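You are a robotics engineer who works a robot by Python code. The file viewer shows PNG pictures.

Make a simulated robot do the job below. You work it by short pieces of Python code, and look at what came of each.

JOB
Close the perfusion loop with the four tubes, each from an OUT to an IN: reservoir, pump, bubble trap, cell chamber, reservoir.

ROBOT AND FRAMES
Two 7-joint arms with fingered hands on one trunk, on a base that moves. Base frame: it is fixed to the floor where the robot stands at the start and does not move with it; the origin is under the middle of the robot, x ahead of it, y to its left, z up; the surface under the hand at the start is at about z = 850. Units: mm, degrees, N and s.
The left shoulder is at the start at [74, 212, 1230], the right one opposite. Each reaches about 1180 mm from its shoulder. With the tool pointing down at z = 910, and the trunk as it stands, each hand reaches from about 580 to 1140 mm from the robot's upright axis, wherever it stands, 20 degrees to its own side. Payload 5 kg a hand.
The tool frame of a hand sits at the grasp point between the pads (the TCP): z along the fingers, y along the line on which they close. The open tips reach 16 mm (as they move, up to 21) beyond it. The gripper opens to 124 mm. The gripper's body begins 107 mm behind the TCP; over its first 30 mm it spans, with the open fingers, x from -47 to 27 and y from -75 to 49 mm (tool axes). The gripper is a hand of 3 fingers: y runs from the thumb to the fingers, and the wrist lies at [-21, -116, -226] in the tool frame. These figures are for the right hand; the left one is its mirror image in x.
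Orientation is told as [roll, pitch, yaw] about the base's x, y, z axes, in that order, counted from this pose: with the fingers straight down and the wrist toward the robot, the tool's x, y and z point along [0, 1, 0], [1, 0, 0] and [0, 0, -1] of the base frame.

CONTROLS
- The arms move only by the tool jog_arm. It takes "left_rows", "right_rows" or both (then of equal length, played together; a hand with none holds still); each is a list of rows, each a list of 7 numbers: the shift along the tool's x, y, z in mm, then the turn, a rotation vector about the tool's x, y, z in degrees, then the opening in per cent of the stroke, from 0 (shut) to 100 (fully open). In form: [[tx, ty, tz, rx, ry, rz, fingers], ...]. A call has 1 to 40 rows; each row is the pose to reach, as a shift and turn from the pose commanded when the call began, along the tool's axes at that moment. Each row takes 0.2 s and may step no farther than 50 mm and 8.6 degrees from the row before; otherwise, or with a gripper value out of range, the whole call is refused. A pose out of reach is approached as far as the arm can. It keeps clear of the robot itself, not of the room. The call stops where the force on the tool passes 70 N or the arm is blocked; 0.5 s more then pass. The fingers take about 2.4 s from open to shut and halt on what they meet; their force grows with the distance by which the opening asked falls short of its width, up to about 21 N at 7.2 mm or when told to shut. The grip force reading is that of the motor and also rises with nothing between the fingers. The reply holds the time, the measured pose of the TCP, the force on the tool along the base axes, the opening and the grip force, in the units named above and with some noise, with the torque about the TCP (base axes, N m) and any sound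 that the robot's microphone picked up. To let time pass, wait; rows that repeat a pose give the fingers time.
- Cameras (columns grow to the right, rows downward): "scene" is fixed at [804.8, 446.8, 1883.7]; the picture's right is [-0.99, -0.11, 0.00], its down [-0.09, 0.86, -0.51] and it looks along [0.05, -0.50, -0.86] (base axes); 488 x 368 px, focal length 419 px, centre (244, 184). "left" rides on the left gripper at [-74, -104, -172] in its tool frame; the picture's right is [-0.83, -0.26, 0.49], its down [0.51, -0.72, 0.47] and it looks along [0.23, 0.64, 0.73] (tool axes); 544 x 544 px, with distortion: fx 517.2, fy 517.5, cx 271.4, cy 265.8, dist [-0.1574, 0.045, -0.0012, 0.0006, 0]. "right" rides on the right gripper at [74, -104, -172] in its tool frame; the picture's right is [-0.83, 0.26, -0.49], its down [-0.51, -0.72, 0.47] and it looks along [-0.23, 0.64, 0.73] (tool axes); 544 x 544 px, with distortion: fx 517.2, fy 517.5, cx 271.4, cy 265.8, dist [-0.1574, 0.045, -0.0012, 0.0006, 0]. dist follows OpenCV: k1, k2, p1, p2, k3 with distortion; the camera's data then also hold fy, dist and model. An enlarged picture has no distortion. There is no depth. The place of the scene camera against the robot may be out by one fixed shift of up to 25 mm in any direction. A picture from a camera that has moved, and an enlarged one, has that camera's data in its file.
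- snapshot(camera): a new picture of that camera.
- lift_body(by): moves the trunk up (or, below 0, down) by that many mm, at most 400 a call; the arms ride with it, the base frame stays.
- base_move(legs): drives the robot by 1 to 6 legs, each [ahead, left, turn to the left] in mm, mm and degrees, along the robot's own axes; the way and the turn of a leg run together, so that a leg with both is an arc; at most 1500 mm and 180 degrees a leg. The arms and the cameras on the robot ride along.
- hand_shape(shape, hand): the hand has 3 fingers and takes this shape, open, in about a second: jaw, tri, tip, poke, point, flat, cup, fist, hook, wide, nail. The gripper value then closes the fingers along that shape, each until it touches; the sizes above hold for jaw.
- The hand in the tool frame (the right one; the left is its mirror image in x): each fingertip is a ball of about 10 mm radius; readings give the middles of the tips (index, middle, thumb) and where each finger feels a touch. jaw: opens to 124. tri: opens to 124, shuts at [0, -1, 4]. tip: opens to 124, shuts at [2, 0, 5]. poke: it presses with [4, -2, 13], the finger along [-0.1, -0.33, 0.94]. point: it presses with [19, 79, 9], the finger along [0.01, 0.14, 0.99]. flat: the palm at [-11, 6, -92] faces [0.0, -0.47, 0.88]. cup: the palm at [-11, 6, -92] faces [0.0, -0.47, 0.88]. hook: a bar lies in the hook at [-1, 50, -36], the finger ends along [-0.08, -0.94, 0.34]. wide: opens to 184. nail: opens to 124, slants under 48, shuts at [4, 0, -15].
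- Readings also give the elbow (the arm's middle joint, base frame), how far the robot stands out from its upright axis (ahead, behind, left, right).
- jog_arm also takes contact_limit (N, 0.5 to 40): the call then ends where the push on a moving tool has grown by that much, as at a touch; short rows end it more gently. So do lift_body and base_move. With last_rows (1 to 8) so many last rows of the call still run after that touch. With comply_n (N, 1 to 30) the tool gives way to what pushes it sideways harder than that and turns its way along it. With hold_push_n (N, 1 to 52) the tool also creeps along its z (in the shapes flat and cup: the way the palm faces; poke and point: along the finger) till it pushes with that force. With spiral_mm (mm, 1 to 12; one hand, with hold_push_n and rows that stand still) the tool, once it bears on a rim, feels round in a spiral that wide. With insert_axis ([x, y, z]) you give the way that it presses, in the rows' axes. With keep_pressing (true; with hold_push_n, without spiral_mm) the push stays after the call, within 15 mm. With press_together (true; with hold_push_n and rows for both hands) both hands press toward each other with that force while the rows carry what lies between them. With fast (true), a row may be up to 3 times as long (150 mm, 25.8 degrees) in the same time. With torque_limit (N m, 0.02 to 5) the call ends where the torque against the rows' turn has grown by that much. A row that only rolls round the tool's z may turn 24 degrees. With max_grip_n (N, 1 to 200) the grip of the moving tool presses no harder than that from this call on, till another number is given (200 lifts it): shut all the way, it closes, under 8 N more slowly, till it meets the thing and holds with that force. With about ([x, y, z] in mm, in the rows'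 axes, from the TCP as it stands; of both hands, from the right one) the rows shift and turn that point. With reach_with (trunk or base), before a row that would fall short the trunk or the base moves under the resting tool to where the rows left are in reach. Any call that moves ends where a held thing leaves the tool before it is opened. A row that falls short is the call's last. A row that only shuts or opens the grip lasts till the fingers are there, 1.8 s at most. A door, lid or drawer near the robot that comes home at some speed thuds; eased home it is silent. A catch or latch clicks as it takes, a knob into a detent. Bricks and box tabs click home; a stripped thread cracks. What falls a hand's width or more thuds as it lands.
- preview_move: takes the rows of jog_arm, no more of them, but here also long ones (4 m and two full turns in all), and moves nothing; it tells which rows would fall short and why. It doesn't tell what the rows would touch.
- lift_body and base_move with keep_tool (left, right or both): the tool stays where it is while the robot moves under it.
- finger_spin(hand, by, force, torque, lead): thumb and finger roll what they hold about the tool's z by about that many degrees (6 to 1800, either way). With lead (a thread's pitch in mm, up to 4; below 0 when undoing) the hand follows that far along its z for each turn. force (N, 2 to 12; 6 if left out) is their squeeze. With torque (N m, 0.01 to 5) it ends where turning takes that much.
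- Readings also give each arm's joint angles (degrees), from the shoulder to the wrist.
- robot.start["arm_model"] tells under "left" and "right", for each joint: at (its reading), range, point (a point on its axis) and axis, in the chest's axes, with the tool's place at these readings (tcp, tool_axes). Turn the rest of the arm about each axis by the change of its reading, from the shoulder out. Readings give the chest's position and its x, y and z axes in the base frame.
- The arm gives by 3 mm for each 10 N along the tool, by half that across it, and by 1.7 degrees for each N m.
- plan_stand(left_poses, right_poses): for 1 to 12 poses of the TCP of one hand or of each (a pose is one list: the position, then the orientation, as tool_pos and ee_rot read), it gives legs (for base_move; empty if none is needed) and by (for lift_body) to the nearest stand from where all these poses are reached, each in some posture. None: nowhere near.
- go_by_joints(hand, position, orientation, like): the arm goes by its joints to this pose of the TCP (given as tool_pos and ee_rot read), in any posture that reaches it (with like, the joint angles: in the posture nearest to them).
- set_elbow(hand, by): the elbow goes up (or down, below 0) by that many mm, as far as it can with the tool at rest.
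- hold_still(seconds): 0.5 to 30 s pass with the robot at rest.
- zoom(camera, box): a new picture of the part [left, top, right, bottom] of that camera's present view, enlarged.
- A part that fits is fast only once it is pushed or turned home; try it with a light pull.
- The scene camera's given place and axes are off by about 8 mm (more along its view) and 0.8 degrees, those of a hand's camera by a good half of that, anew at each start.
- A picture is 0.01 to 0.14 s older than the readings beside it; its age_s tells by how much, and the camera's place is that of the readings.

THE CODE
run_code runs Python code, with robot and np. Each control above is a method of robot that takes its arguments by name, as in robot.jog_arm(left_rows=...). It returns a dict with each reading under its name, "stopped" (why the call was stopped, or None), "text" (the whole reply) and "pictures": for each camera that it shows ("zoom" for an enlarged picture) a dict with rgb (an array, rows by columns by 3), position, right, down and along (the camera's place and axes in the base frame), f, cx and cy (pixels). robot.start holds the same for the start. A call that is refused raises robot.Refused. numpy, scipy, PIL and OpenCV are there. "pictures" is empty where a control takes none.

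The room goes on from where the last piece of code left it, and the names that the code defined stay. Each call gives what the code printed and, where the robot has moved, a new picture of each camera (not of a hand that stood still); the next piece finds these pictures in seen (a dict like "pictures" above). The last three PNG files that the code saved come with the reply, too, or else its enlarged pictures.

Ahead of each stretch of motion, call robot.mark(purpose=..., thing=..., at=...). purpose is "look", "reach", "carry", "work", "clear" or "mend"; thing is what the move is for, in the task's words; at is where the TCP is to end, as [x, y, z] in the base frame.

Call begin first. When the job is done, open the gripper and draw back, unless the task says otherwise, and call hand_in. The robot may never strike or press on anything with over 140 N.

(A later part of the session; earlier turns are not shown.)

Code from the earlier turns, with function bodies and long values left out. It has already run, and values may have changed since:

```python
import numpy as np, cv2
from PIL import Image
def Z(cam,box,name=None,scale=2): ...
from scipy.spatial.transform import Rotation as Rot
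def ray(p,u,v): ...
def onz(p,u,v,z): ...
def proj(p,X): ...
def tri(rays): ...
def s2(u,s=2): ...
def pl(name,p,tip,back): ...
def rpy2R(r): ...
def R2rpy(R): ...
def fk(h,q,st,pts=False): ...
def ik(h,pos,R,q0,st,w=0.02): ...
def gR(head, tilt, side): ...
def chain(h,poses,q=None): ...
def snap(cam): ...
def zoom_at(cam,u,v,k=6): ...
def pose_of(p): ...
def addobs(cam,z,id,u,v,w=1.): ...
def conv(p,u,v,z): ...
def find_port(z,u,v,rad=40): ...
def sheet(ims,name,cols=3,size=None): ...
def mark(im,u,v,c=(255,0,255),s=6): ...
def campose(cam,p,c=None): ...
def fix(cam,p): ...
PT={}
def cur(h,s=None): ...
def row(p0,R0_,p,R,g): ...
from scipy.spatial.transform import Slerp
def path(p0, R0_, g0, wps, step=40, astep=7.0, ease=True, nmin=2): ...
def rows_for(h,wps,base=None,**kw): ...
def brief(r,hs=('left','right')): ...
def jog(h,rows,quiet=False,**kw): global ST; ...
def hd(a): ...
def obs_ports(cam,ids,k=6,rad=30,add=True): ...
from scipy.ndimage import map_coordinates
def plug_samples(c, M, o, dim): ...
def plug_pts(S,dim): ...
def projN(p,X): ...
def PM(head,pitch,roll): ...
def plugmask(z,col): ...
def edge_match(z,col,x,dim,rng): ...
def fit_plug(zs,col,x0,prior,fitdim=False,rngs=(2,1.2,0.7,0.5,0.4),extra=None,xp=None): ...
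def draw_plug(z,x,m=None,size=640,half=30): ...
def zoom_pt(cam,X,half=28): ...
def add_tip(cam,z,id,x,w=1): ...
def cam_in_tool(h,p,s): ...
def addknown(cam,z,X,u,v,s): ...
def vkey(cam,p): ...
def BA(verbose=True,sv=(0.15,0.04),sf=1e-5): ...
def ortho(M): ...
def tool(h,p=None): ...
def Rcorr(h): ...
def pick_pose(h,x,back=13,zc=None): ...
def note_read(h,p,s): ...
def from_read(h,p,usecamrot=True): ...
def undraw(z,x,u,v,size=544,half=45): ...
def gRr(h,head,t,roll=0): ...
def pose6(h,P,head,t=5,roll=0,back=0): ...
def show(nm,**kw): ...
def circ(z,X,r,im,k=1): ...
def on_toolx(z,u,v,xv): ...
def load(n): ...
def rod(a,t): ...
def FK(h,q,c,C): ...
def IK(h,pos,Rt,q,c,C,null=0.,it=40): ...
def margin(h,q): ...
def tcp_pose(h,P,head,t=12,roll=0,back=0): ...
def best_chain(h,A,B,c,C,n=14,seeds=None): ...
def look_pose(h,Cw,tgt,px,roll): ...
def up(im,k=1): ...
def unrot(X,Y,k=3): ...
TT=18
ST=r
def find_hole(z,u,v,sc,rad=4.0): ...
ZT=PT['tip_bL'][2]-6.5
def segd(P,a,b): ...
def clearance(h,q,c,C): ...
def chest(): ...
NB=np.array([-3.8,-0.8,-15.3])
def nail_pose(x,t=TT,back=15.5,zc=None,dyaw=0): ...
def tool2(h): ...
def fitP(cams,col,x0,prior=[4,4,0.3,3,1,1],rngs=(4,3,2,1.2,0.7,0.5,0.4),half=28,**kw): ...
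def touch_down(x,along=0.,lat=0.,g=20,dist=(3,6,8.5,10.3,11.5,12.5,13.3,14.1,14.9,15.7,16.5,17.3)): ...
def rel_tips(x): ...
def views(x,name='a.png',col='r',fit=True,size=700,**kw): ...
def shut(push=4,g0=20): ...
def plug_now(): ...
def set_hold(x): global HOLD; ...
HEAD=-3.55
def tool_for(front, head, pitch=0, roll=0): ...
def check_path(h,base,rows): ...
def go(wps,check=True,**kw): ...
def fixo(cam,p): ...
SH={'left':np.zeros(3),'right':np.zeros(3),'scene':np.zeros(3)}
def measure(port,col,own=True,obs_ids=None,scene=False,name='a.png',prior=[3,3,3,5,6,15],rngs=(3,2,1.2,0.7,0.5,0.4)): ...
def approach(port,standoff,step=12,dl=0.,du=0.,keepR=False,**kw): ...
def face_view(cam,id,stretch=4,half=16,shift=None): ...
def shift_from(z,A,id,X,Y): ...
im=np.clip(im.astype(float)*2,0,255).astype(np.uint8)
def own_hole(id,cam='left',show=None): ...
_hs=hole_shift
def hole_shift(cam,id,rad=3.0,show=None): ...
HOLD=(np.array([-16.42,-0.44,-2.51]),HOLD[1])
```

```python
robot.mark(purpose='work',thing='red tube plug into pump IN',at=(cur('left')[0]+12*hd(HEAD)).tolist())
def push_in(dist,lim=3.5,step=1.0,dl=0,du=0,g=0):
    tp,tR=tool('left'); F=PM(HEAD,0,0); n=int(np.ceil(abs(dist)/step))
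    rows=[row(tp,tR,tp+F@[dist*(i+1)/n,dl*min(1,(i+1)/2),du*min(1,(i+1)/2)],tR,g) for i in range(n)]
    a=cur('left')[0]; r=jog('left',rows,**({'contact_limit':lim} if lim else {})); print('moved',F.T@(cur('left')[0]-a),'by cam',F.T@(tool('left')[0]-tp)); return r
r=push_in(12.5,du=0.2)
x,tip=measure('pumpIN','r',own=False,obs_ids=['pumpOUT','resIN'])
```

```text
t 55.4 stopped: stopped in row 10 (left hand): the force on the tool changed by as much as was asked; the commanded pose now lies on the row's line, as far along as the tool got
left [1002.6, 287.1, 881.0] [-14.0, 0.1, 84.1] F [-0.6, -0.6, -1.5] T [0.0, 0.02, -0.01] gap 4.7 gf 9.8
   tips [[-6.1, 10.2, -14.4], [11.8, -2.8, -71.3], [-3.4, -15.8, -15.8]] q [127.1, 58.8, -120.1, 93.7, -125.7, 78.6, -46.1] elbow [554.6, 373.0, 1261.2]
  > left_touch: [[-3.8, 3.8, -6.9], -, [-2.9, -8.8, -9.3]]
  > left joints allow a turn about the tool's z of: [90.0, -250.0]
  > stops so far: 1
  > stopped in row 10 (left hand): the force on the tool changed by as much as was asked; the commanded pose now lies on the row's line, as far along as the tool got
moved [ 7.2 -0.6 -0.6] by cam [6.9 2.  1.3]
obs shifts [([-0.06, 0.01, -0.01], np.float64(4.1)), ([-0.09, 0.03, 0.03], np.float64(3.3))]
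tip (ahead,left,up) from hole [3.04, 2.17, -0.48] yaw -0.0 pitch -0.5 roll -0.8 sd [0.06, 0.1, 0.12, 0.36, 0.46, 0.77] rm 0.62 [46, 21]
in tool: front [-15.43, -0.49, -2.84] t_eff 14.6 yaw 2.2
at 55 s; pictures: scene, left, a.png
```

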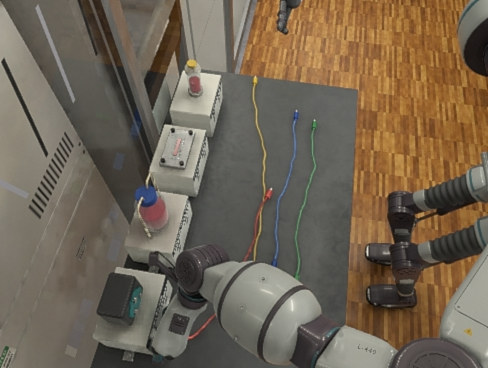

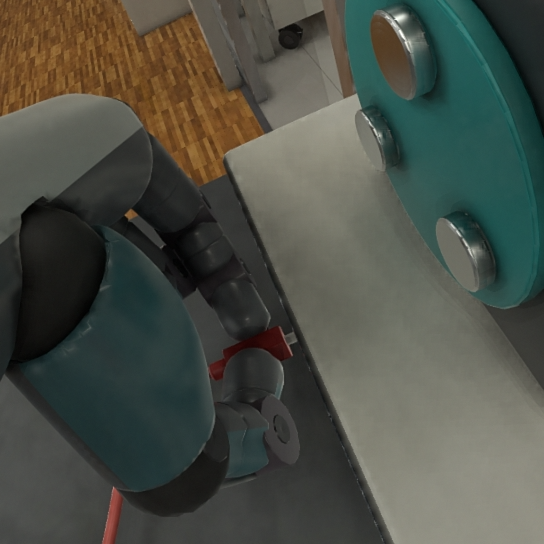

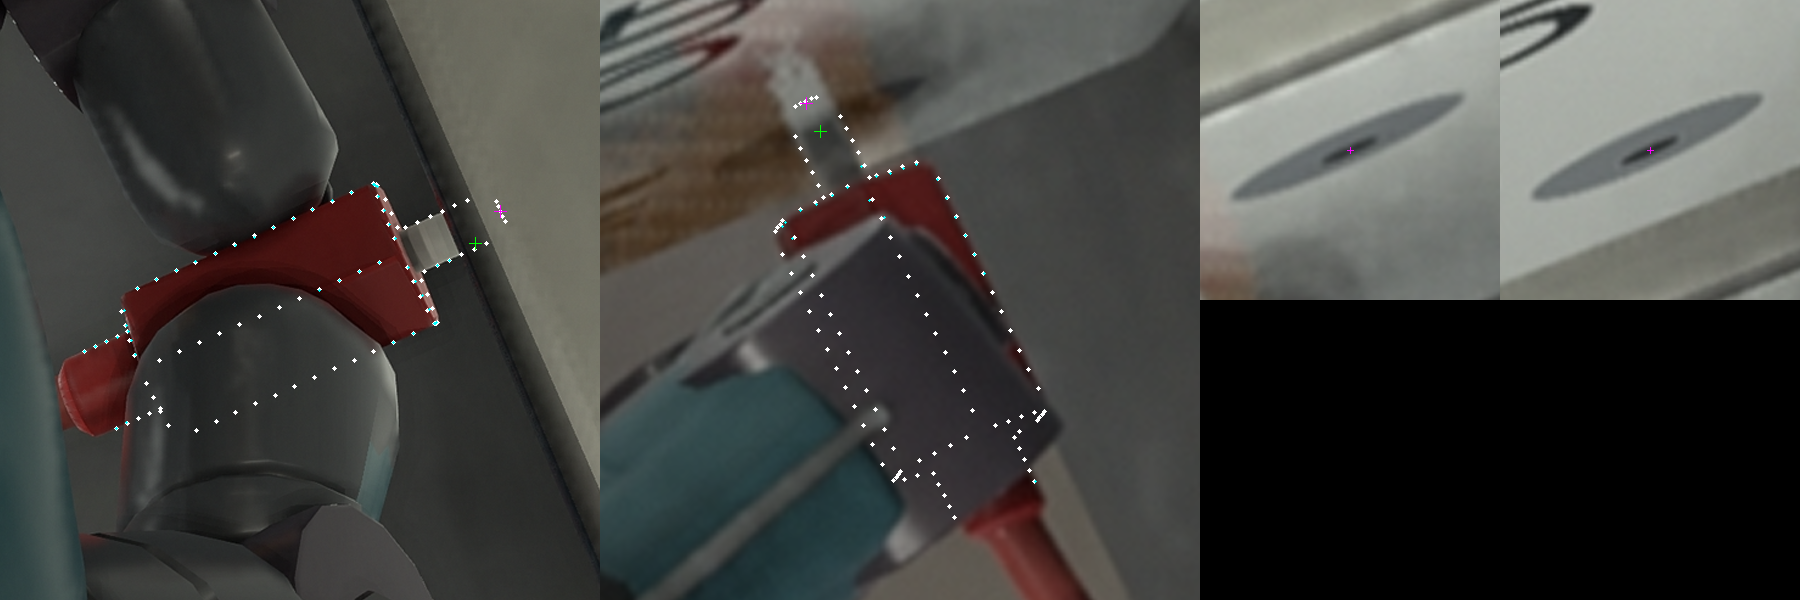

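```python
r=jog('left',[[0,0,0,0,0,0,0]]*2,max_grip_n=21)
r=push_in(8,lim=10,step=0.8)
x,tip=measure('pumpIN','r',own=False,obs_ids=['pumpOUT','resIN'])
```

```text
t 55.8 stopped: None
left [1002.6, 287.1, 881.1] [-14.0, 0.0, 84.1] F [-1.3, -0.5, -0.3] T [0.0, 0.0, 0.02] gap 4.5 gf 9.5
   tips [[-6.1, 10.2, -14.4], [11.8, -2.8, -71.3], [-3.4, -15.8, -15.8]] q [127.1, 58.8, -120.1, 93.7, -125.7, 78.6, -46.1] elbow [554.6, 373.0, 1261.2]
  > left_mean force: [-1.34, -0.41, -0.4]
  > left_touch: [[-4.0, 3.1, -7.4], -, [-3.6, -8.5, -9.5]]
  > right_mean force: [0.08, 0.32, -0.48]
  > left joints allow a turn about the tool's z of: [90.0, -250.0]
  > stops so far: 1
t 58.6 stopped: stopped in row 10 (left hand): the force on the tool changed by as much as was asked; the commanded pose now lies on the row's line, as far along as the tool got
left [1008.4, 286.6, 881.0] [-14.0, 0.1, 84.1] F [0.4, 1.0, -0.9] T [-0.02, 0.06, 0.03] gap 3.6 gf 21.1
   tips [[-6.1, 10.2, -14.4], [11.8, -2.8, -71.3], [-3.4, -15.8, -15.8]] q [126.8, 58.3, -119.8, 92.9, -125.5, 78.5, -46.4] elbow [556.9, 372.5, 1257.4]
  > left_touch: [[-5.2, 3.9, -7.2], -, [-2.7, -8.8, -7.8]]
  > left joints allow a turn about the tool's z of: [90.0, -250.0]
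  > stops so far: 1
  > stopped in row 10 (left hand): the force on the tool changed by as much as was asked; the commanded pose now lies on the row's line, as far along as the tool got
moved [ 5.8 -0.1 -0.1] by cam [ 5.5 -2.2  0.1]
obs shifts [([-0.06, 0.04, 0.12], np.float64(4.0)), ([-0.11, 0.04, 0.07], np.float64(3.0))]
tip (ahead,left,up) from hole [7.34, -1.23, -0.75] yaw -3.1 pitch -1.2 roll -10.6 sd [0.06, 0.23, 0.1, 0.57, 0.34, 1.27] rm 0.65 [21, 25]
in tool: front [-14.21, -1.32, -2.75] t_eff 15.4 yaw -0.8
at 59 s; pictures: scene, left, a.png
```

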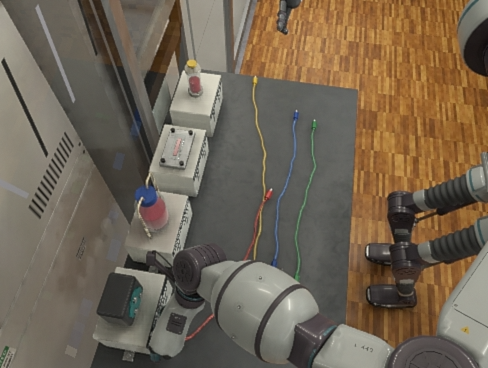

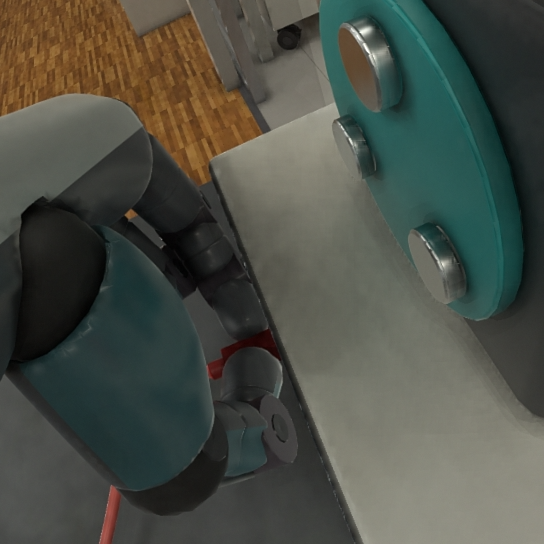

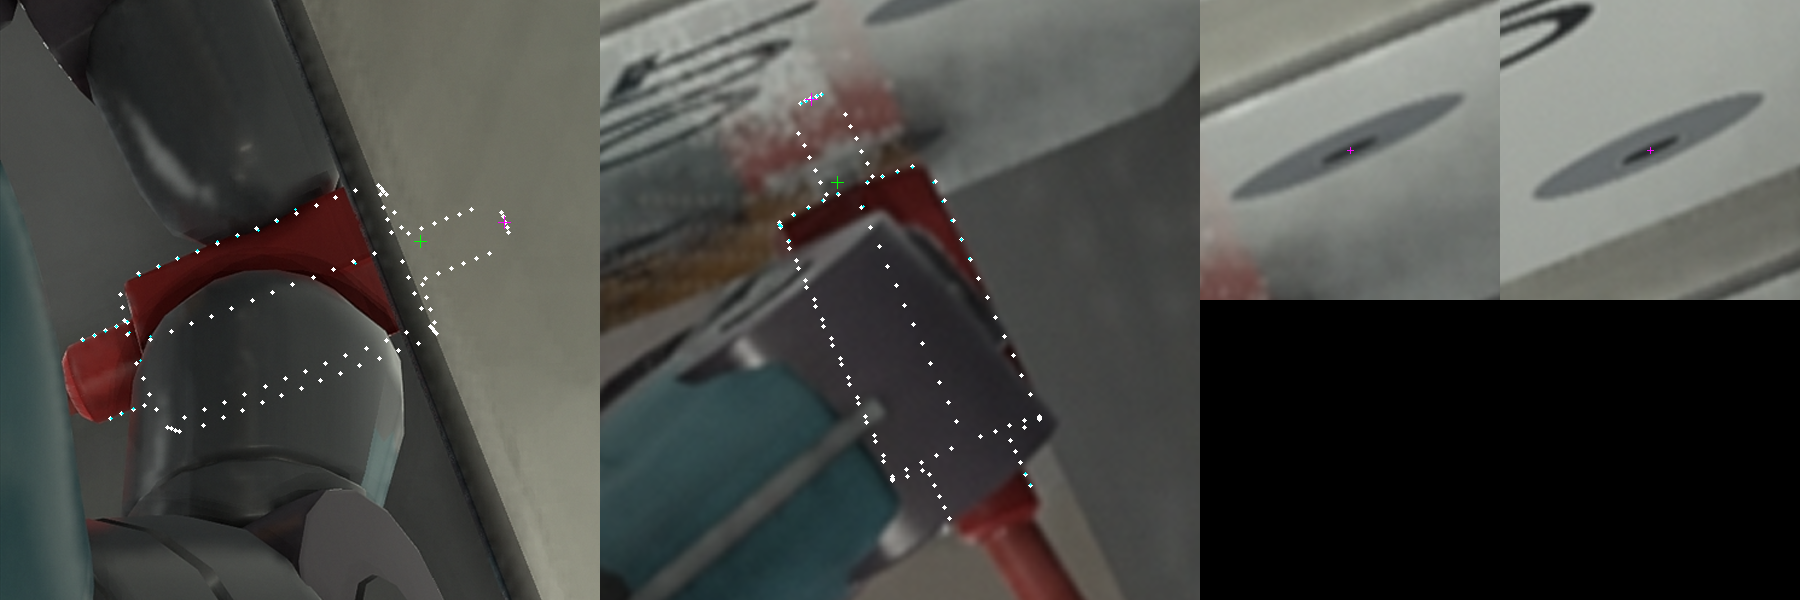

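```python
r=push_in(4.5,lim=None,step=0.75)
x,tip=measure('pumpIN','r',own=False,obs_ids=['pumpOUT','resIN'])
```

```text
t 60.2 stopped: None
left [1010.4, 286.6, 882.1] [-14.0, 0.0, 84.1] F [-7.0, -2.6, -0.5] T [0.05, -0.08, -0.07] gap 2.8 gf 20.8
   tips [[-6.1, 10.2, -14.4], [11.8, -2.8, -71.3], [-3.4, -15.8, -15.8]] q [126.6, 58.0, -119.6, 92.3, -125.4, 78.3, -46.6] elbow [557.4, 370.7, 1256.9]
  > left_touch: [[-3.4, 3.1, -8.0], -, [-4.0, -9.1, -7.4]]
  > left joints allow a turn about the tool's z of: [90.0, -250.0]
  > heard: snap
  > stops so far: 1
moved [2.  0.1 1.1] by cam [1.8 0.9 0.4]
obs shifts [([-0.16, 0.05, 0.08], np.float64(3.9)), ([-0.24, 0.07, 0.06], np.float64(3.1))]
tip (ahead,left,up) from hole [8.51, 0.4, -0.87] yaw -2.4 pitch -0.7 roll -10.0 sd [0.07, 0.28, 0.12, 0.67, 0.34, 1.31] rm 0.66 [18, 22]
in tool: front [-13.39, -0.73, -2.29] t_eff 14.8 yaw 0.0
at 60 s; pictures: scene, a.png
```

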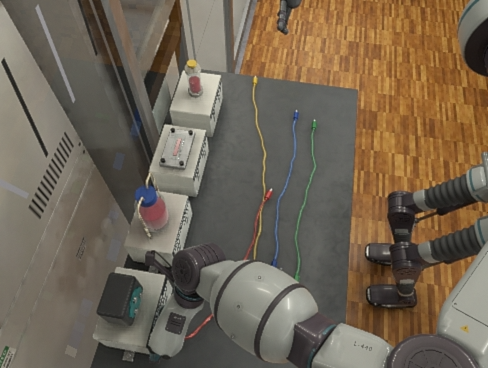

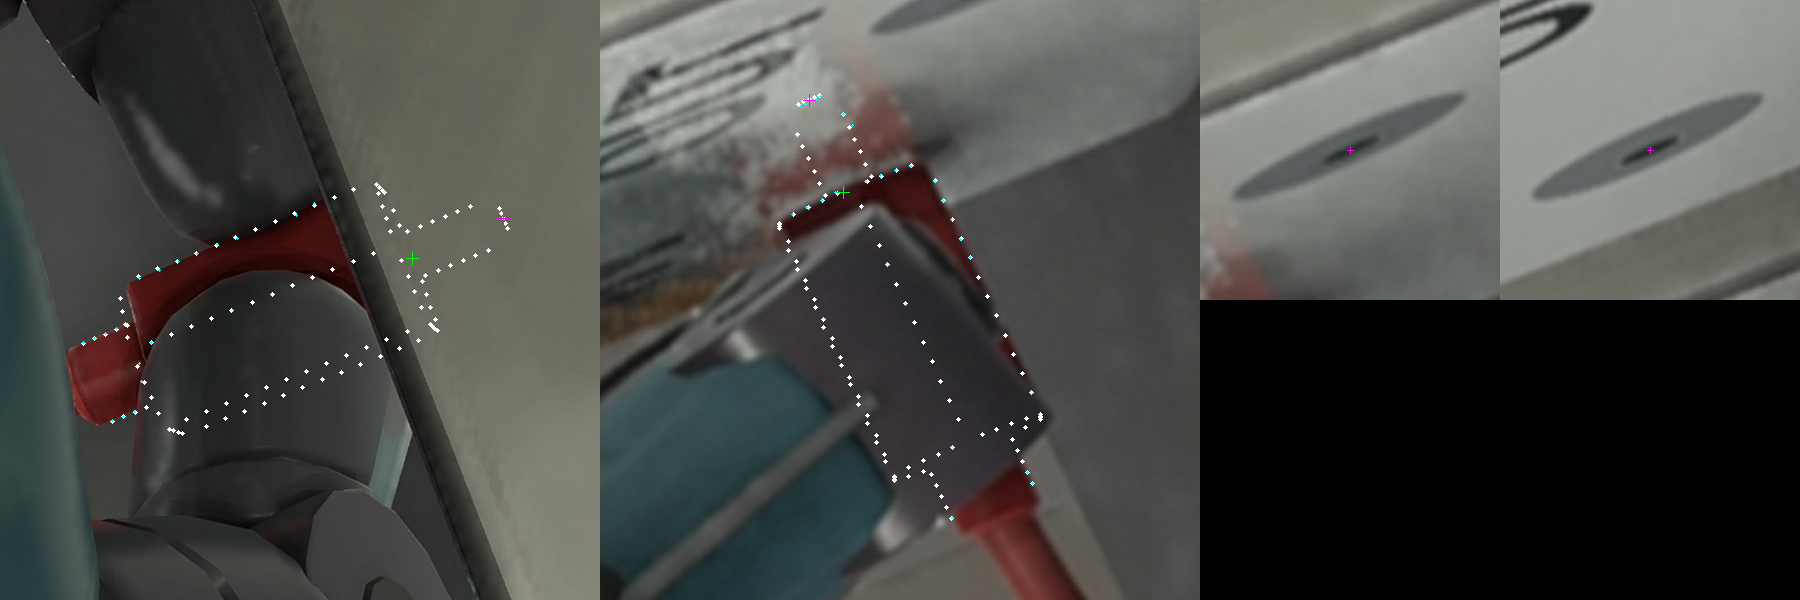

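```python
r=push_in(-3.6,lim=None,step=0.9)
x,tip=measure('pumpIN','r',own=False,obs_ids=['pumpOUT','resIN'])
```

```text
t 61.3 stopped: None
left [1009.3, 286.5, 881.6] [-14.0, 0.0, 84.1] F [1.8, 0.2, -1.3] T [-0.02, 0.0, 0.01] gap 3.2 gf 9.5
   tips [[-6.1, 10.2, -14.4], [11.9, -3.5, -72.4], [-4.0, -16.2, -14.9]] q [126.7, 58.2, -119.6, 92.7, -125.5, 78.5, -46.5] elbow [557.9, 370.2, 1255.7]
  > left_touch: [[-7.2, 3.2, -8.5], -, [-3.0, -8.9, -8.5]]
  > left joints allow a turn about the tool's z of: [90.0, -250.0]
  > stops so far: 1
moved [-1.1 -0.2 -0.5] by cam [-0.9 -0.  -0.6]
obs shifts [([2.5, -0.3, 0.97], np.float64(4.1)), ([2.38, -0.33, 0.82], np.float64(3.4))]
tip (ahead,left,up) from hole [8.57, -0.14, -0.7] yaw -2.5 pitch 0.2 roll -12.0 sd [0.07, 0.26, 0.09, 0.63, 0.38, 0.9] rm 0.67 [19, 28]
in tool: front [-14.47, -1.21, -2.67] t_eff 13.9 yaw -0.3
at 61 s; pictures: scene, a.png
```

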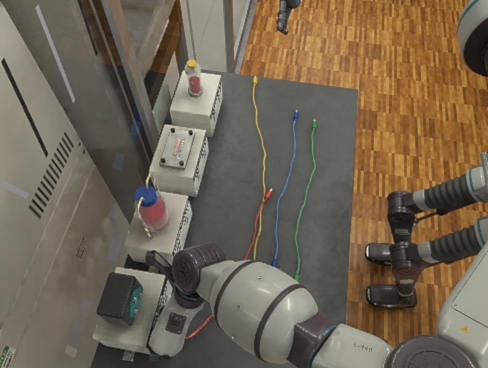

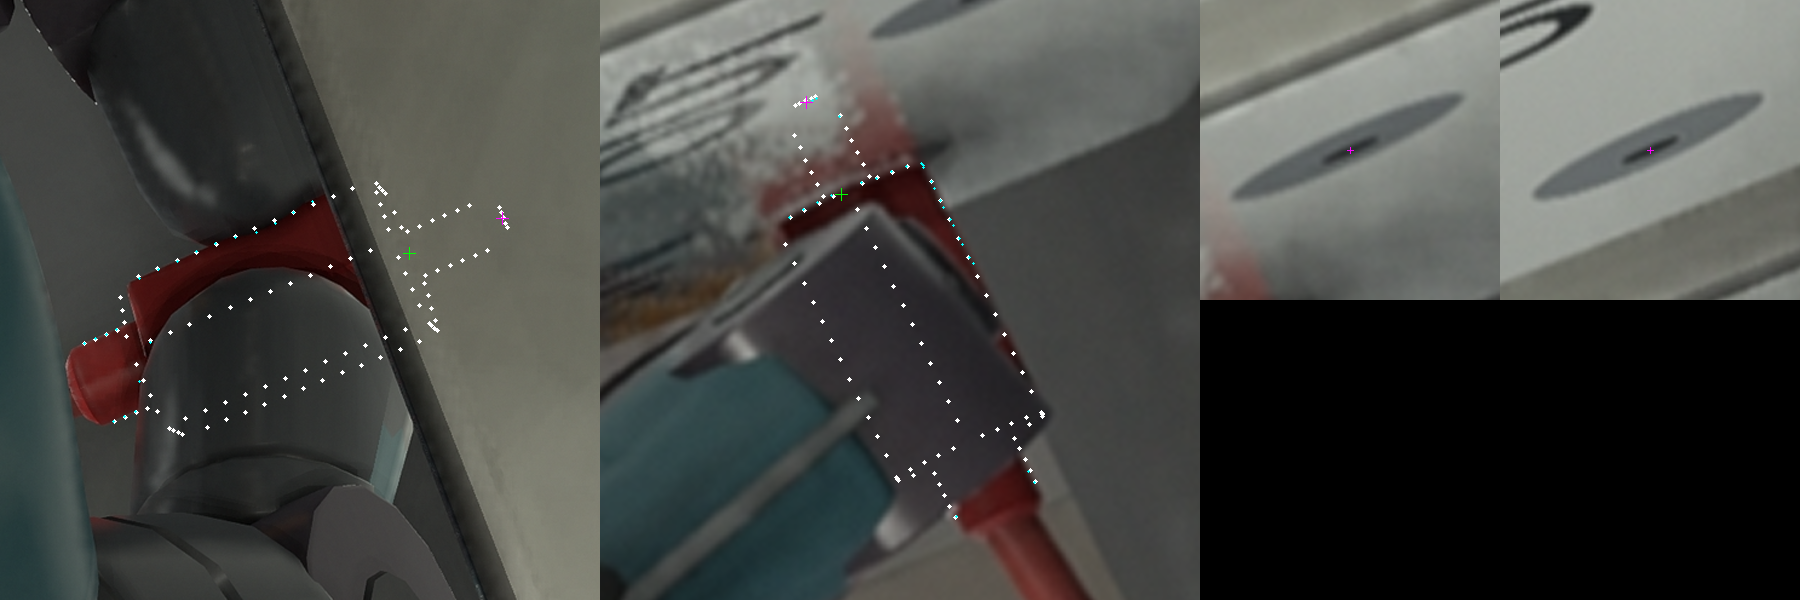

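```python
r=push_in(-1.4,lim=None,step=0.7)
x,tip=measure('pumpIN','r',own=False,obs_ids=['pumpOUT','resIN'])
print(snap('right')['position'].tolist(),r['right_tool_pos'],r['chest position'])
```

```text
t 62.2 stopped: None
left [1008.2, 286.3, 880.1] [-13.9, 0.2, 84.1] F [3.4, 1.0, -0.7] T [0.03, 0.04, 0.05] gap 3.9 gf 20.9
   tips [[-6.1, 10.2, -14.4], [11.3, -2.6, -71.5], [-4.7, -15.7, -15.7]] q [126.7, 58.3, -119.6, 92.9, -125.6, 78.6, -46.3] elbow [558.5, 372.0, 1260.9]
  > left_touch: [[-5.2, 3.7, -8.0], -, [-2.0, -8.3, -7.8]]
  > left joints allow a turn about the tool's z of: [90.0, -250.0]
  > stops so far: 1
moved [-1.1 -0.3 -1.5] by cam [-1.5 -0.4 -0.8]
obs shifts [([2.48, -0.28, 1.03], np.float64(4.0)), ([2.36, -0.32, 0.85], np.float64(3.1))]
tip (ahead,left,up) from hole [8.39, 0.19, -3.17] yaw -0.6 pitch -3.8 roll -29.1 sd [0.06, 0.22, 0.21, 0.54, 0.49, 1.44] rm 0.72 [25, 19]
in tool: front [-15.47, -0.72, -1.32] t_eff 17.8 yaw 1.6
[793.4, -860.9, 1136.2] [769.3, -671.7, 1042.0] [259.7, -228.8, 1242.0]
at 62 s; pictures: scene, a.png
```

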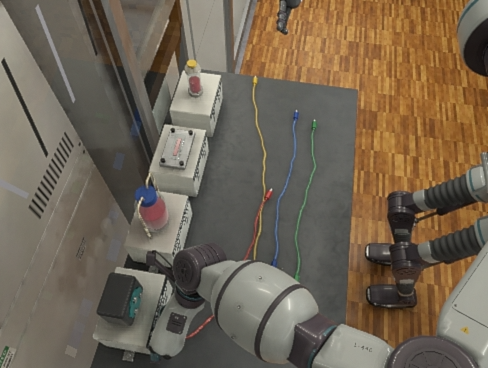

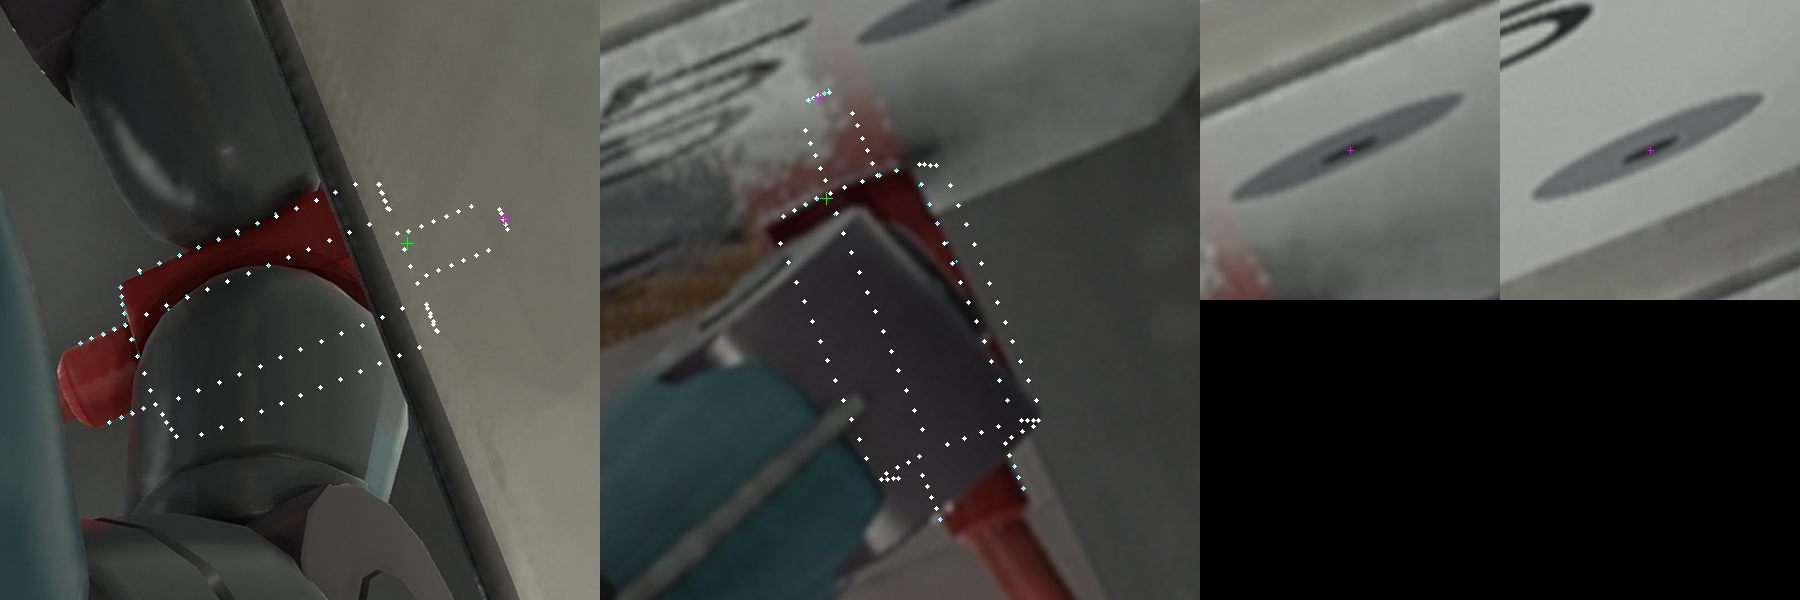

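```python
def locate(col,guess,head,cams=('scene','right'),name='a.png'):
    x0=np.r_[guess[0],guess[1],ZT+6.5,head,0,0]; zs=[]
    for c in cams:
        z=fixo(c,zoom_pt(c,x0[:3]-8*hd(head),45)); z['position']=z['position']+(SH[c] if c=='right' else 0); zs.append(z)
    x,sd,ms,rm=fit_plug(zs,col,x0,[6,6,1.0,10,2,3],rngs=(5,4,3,2,1.2,0.7,0.5,0.4)); print('plug',np.round(x[:6],2).tolist(),'rm',round(rm,2),[len(m) for m in ms])
    sheet([draw_plug(z,x,m,600,40) for z,m in zip(zs,ms)],name,len(zs)); return x[:6]
def scene_look(X,name='b.png'):
    z=fix('scene',zoom_pt('scene',np.r_[X[:2],ZT+6.5])); Image.fromarray(cv2.resize(z['rgb'],None,fx=2,fy=2,interpolation=cv2.INTER_CUBIC)).save(name); return z
def guess(z,tip,neck,k=2):
    a=onz(z,s2(tip[0],k),s2(tip[1],k),ZT+6.5); b=onz(z,s2(neck[0],k),s2(neck[1],k),ZT+6.5); h=np.degrees(np.arctan2(*(a-b)[1::-1])); print(a,b,h); return a-9*hd(h),h
Sf=fix('scene',snap('scene')); g=onz(Sf,269,190,ZT+6.5); print(g)
zz=scene_look(g)
def nozzle_guess(z,col):
    m=plugmask(z,col).astype(np.uint8); sc=z['f']/((np.r_[z['position'][:2],0]*0+onz(z,244,184,ZT+6.5)-z['position'])@z['along'])
    dt=cv2.distanceTransform(m,cv2.DIST_L2,5); hsv=cv2.cvtColor(z['rgb'],cv2.COLOR_RGB2HSV)
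    yy,xx=np.nonzero(dt>0.8*dt.max()); c=onz(z,xx.mean(),yy.mean(),ZT+6.5)
    w=(hsv[...,1]<50)&(hsv[...,2]>140); Y,X=np.nonzero(w); k=np.hypot(X-xx.mean(),Y-yy.mean())<25*sc
    t=onz(z,X[k].mean(),Y[k].mean(),ZT+6.5); h=np.degrees(np.arctan2(*(t-c)[1::-1])); print('guess',c,t,round(h,1)); return c+12*hd(h),h
g,h0=nozzle_guess(zz,'r')
XP=locate('r',g,h0)
```

```text
[ 801.8 -138.9  855.1]
guess [ 802.6 -122.5  855.1] [ 796.2 -140.2  855.1] -109.7
plug [798.58, -133.62, 855.94, -109.49, -1.73, 5.83] rm 0.64 [87, 81]
at 62 s; pictures: b.png, a.png
```

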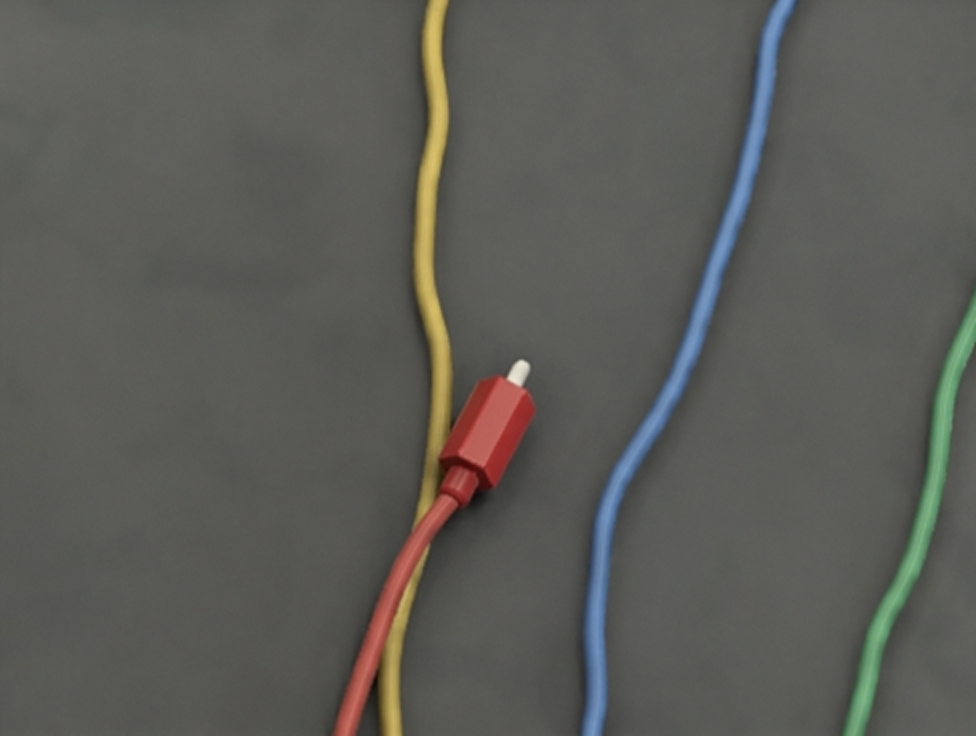

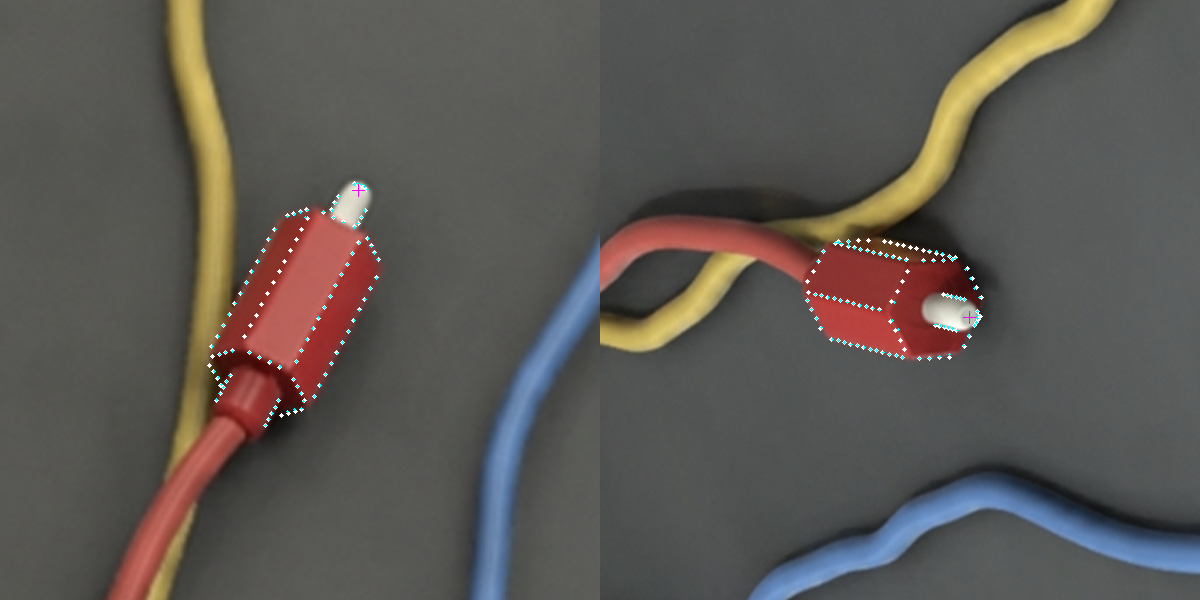

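```python
def tube_map(box=None,name='b.png',marks=[]):
    # top view of the bench from the scene camera
    X0,X1,Y0,Y1=box or (600,1060,-600,330); k=1.5 if box is None else 900/max(X1-X0,Y1-Y0)
    xs=np.arange(X1,X0,-1/k); ys=np.arange(Y1,Y0,-1/k); XX,YY=np.meshgrid(xs,ys,indexing='ij'); P=np.c_[XX.ravel(),YY.ravel(),np.full(XX.size,ZT+3)]
    Sf=fix('scene',snap('scene')); uv=projN(Sf,P); out=np.zeros((P.shape[0],3),np.uint8)
    u0,v0=np.maximum(uv.min(0),0); u1,v1=np.minimum(uv.max(0),[488,368])
    for a in np.arange(u0,u1,150):
        for b in np.arange(v0,v1,112):
            z=fix('scene',zoom_at('scene',a+75,b+56,3)); w=projN(z,P); ok=(w[:,0]>1)&(w[:,0]<486)&(w[:,1]>1)&(w[:,1]<366)
            for ch in range(3): out[ok,ch]=map_coordinates(z['rgb'][...,ch],[w[ok,1],w[ok,0]],order=1)
    im=out.reshape(len(xs),len(ys),3).copy(); st_=100 if box is None else 50
    for xv in range(int(np.ceil(X0/st_))*st_,X1,st_):
        y=int((X1-xv)*k); cv2.line(im,(0,y),(12,y),(255,255,255),1); cv2.putText(im,str(xv),(14,y+4),0,0.45,(255,255,255),1)
        for yv in range(int(np.ceil(Y0/st_))*st_,Y1,st_): cv2.drawMarker(im,(int((Y1-yv)*k),y),(200,200,200),cv2.MARKER_CROSS,7,1)
    for yv in range(int(np.ceil(Y0/st_))*st_,Y1,st_): cv2.putText(im,str(yv),(int((Y1-yv)*k)-15,im.shape[0]-6),0,0.45,(255,255,255),1)
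    for m in marks: cv2.circle(im,(int((Y1-m[1])*k),int((X1-m[0])*k)),int((m[2] if len(m)>2 else 2)*k),(255,0,255),1)
    Image.fromarray(im).save(name)
def foot(x,back=15.5):
    pin=x[:3]-back*hd(x[3]); L=np.cross([0,0,1.],hd(x[3])); d=hd(x[3])
    return [np.r_[(pin+a*L+b*d)[:2],r_] for a,b,r_ in ((21,0,9),(-22,0,10.5),(-45,0,10.5),(43,-22,10.5),(5,-20,9))]
tube_map((700,950,-300,50),'a.png',foot(XP)); tube_map()
for hh in (-109.5,-100):
    xx=XP.copy(); xx[3]=hh; A=nail_pose(xx); q=np.array(ST['left_joint angles']); p0,R=cur('left')
    rows=rows_for('left',[(p0+[-25,0,45],R,20),(A[0]+[0,0,50],A[1],20),(A[0],A[1],20)],base=(p0,R)); check_path('left',(p0,R),rows); print(robot.preview_move(left_rows=rows)['text'])
```

```text
rows 20 clear {'wrist': 120, 'cam': 55, 'bulb': 227, 'flange': 74} margin 11 elbow y max 430 q end [ 126.   57. -126.  126. -140.   33.  -97.]
every row is in reach
left fingertips at the last pose, as now bent (base frame): [[812.0, -124.0, 861.0], [812.0, -87.0, 910.0], [788.0, -114.0, 863.0]]
rows 18 clear {'wrist': 121, 'cam': 56, 'bulb': 227, 'flange': 74} margin 10 elbow y max 427 q end [ 124.   57. -124.  129. -148.   42.  -83.]
every row is in reach
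left fingertips at the last pose, as now bent (base frame): [[811.0, -122.0, 861.0], [804.0, -86.0, 910.0], [785.0, -116.0, 863.0]]
at 62 s; pictures: scene, a.png, b.png
```

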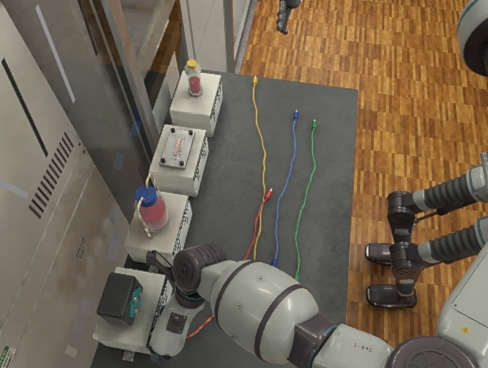

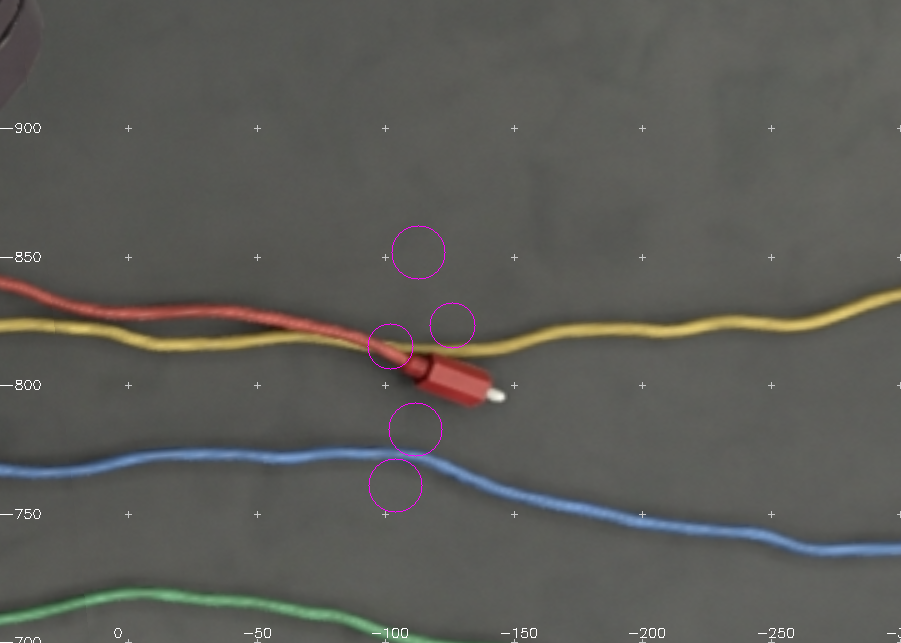

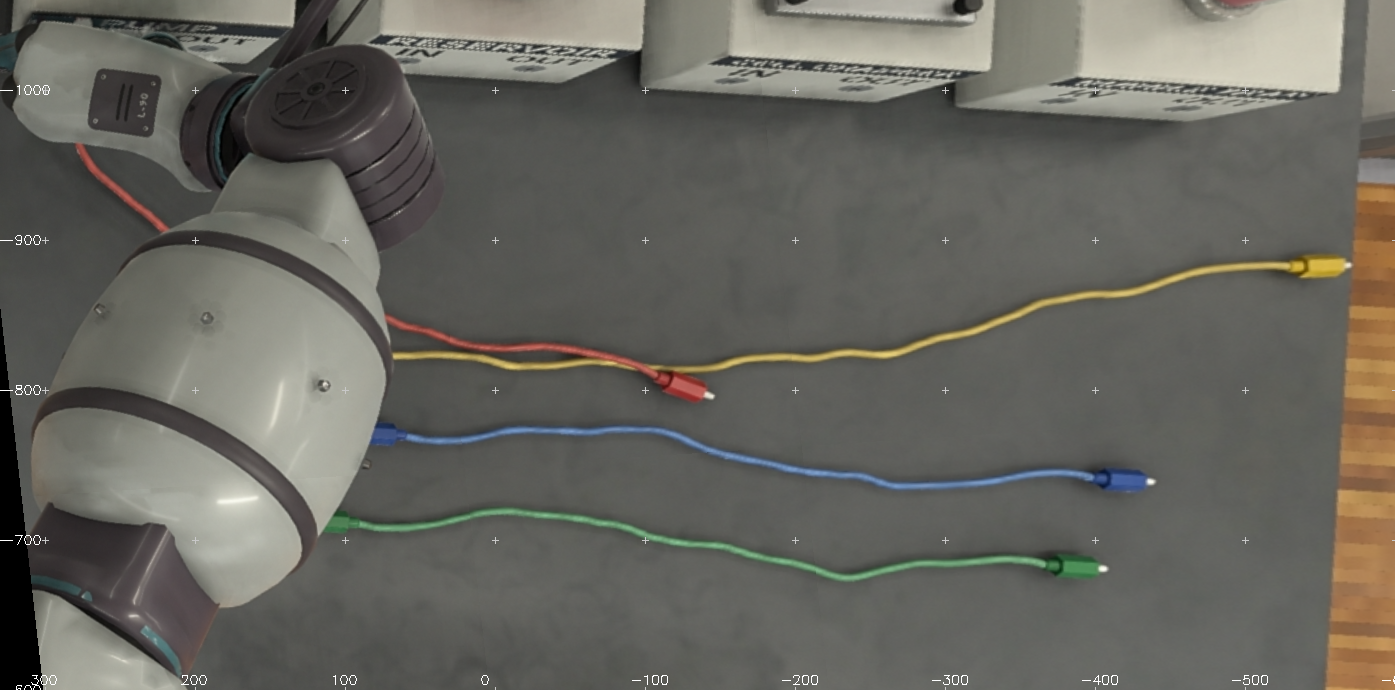

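```python
def release_rows(base,g=20):
    p0,R=base; F=PM(HEAD,0,0)
    return [row(p0,R,p0+F@[0.8,0,0],R,g*0.6),row(p0,R,p0+F@[0.8,0,0],R,g),row(p0,R,p0+F@[0.8,0,0],R,g)]
base=tool2('left'); p0,R=base
robot.mark(purpose='clear',thing='red tube plug in pump IN',at=(p0+[-35,0,50]).tolist())
r=jog('left',release_rows(base),max_grip_n=5)
print('gap',r['left_finger_gap'])
assert r['left_finger_gap']>19
Rs=gR(-95,TT,1); s0=np.array([823,-170,ZT+14.3])-Rs@NB; s1=s0+[60,-4,0]
robot.mark(purpose='reach',thing='yellow tube, lying against the red plug',at=s0.tolist())
base=tool2('left'); p0,R=base; sl=Slerp([0,1],Rot.from_matrix([R,Rs]))
r=go([(p0+[-14,0,22],R,20),(p0+[-75,-60,60],sl(0.12).as_matrix(),20),(s0+[5,40,60],sl(0.92).as_matrix(),20),(s0+[0,0,22],Rs,20)],step=40,astep=7)
zo=zoom_pt('right',PT['pumpIN']-12*hd(HEAD),20); zs_=zoom_pt('scene',PT['pumpIN']); sheet([zo['rgb'],cv2.resize(zs_['rgb'],None,fx=1.48,fy=1.48,interpolation=cv2.INTER_CUBIC)],'a.png',2)
```

```text
t 64.1 stopped: None
left [1008.1, 286.7, 880.4] [-14.0, 0.1, 84.1] F [0.1, -0.7, 0.4] T [0.01, 0.02, -0.01] gap 25.1 gf 0.0
   tips [[-4.4, 21.8, -15.8], [12.9, -4.0, -56.6], [-3.1, -23.7, -16.1]] q [126.6, 58.3, -119.6, 92.8, -125.6, 78.6, -46.4] elbow [557.9, 371.1, 1257.0]
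  > left_mean force: [-0.11, 0.03, 0.05]
  > right_mean force: [-0.17, 0.02, -0.04]
  > left joints allow a turn about the tool's z of: [90.0, -250.0]
  > stops so far: 1
gap 25.1
rows 17 clear {'wrist': 119, 'cam': 54, 'bulb': 227, 'flange': 74} margin 12 elbow y max 414 q end [ 125.   49. -121.  128. -146.   49.  -74.]
t 68.0 stopped: None
left [822.9, -171.5, 870.1] [-18.0, 0.4, -4.9] F [-0.5, -1.0, -0.6] T [0.0, 0.0, 0.0] gap 25.5 gf 0.1
   tips [[-3.7, 23.3, -14.8], [12.9, -4.0, -56.6], [-3.1, -23.7, -16.1]] q [124.2, 48.8, -120.5, 128.1, -145.7, 49.8, -74.3] elbow [616.3, 320.5, 1255.3]
  > left joints allow a turn about the tool's z of: [80.0, -300.0]
  > stops so far: 1
at 68 s; pictures: scene, left, a.png
```

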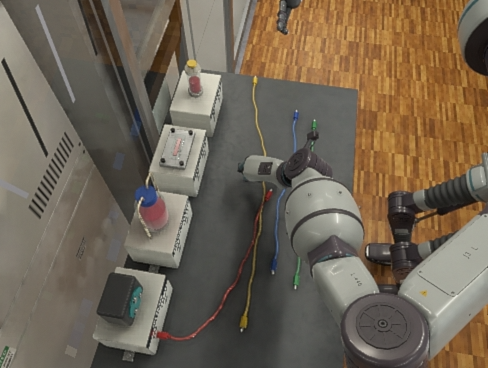

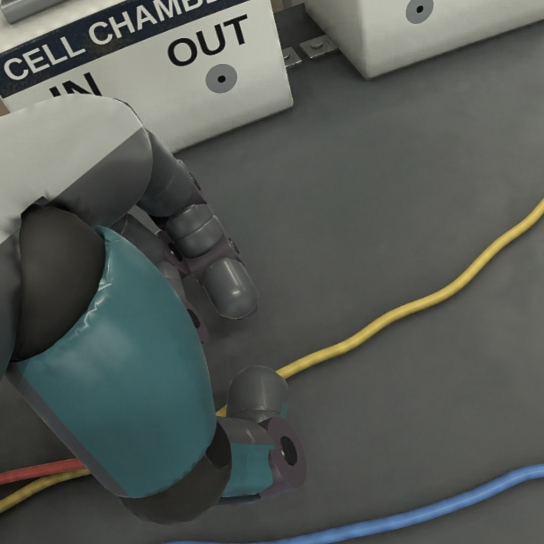

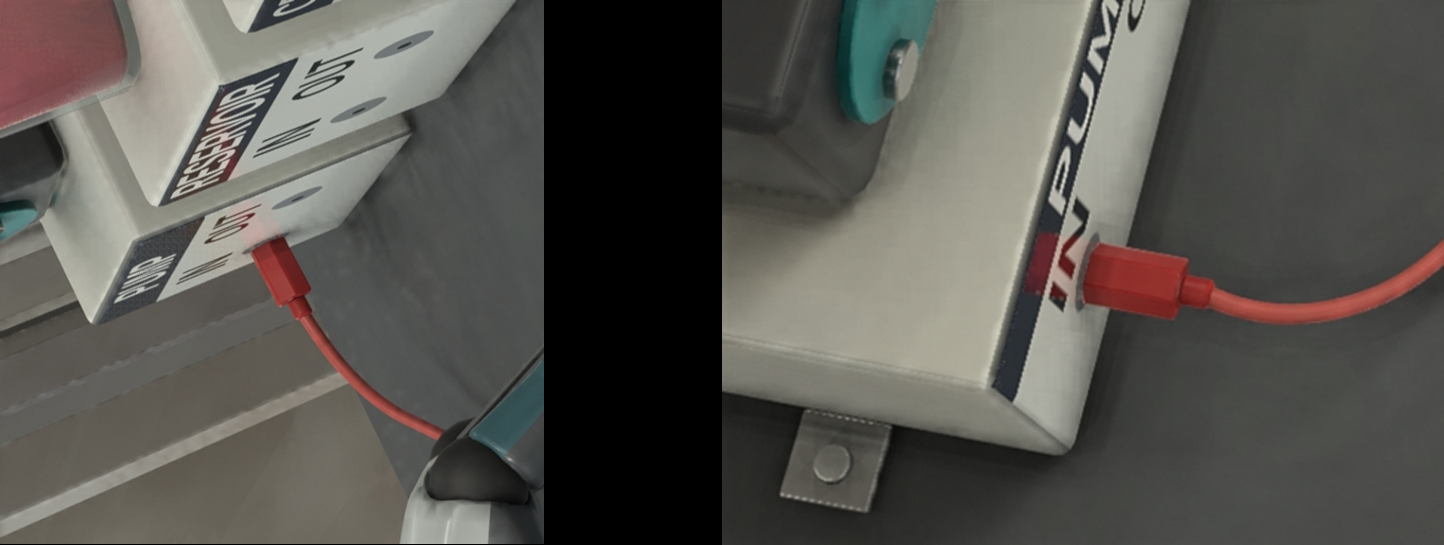

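```python
ims=obs_ports('left',['cellOUT','bubIN'])
robot.mark(purpose='work',thing='yellow tube, pushed clear of the red plug',at=s1.tolist())
r=go([(s0+[0,0,3],Rs,20),(s0+[6,0,0],Rs,20),(s1,Rs,20)],step=12,astep=3)
tube_map((700,950,-300,50),'a.png',foot(XP))
zo=zoom_pt('right',s1,60); Image.fromarray(zo['rgb']).save('b.png')
```

```text
cellOUT off mm 0.03 0.43 area mm2 19.0
bubIN off mm -0.41 0.53 area mm2 22.3
rows 9 clear {'wrist': 210, 'cam': 297, 'bulb': 227, 'flange': 196} margin 15 elbow y max 321 q end [ 123.   45. -121.  119. -144.   44.  -77.]
t 70.1 stopped: None
left [883.8, -173.7, 848.5] [-17.8, -0.1, -5.4] F [-0.8, -0.5, 0.2] T [-0.01, 0.03, -0.03] gap 26.0 gf 0.0
   tips [[-3.7, 23.3, -14.8], [12.9, -4.0, -56.6], [-2.7, -23.7, -16.9]] q [123.7, 45.0, -121.0, 118.5, -143.4, 43.6, -77.6] elbow [641.3, 296.8, 1250.6]
  > left joints allow a turn about the tool's z of: [90.0, -320.0]
  > stops so far: 1
at 70 s; pictures: scene, left, a.png, b.png
```

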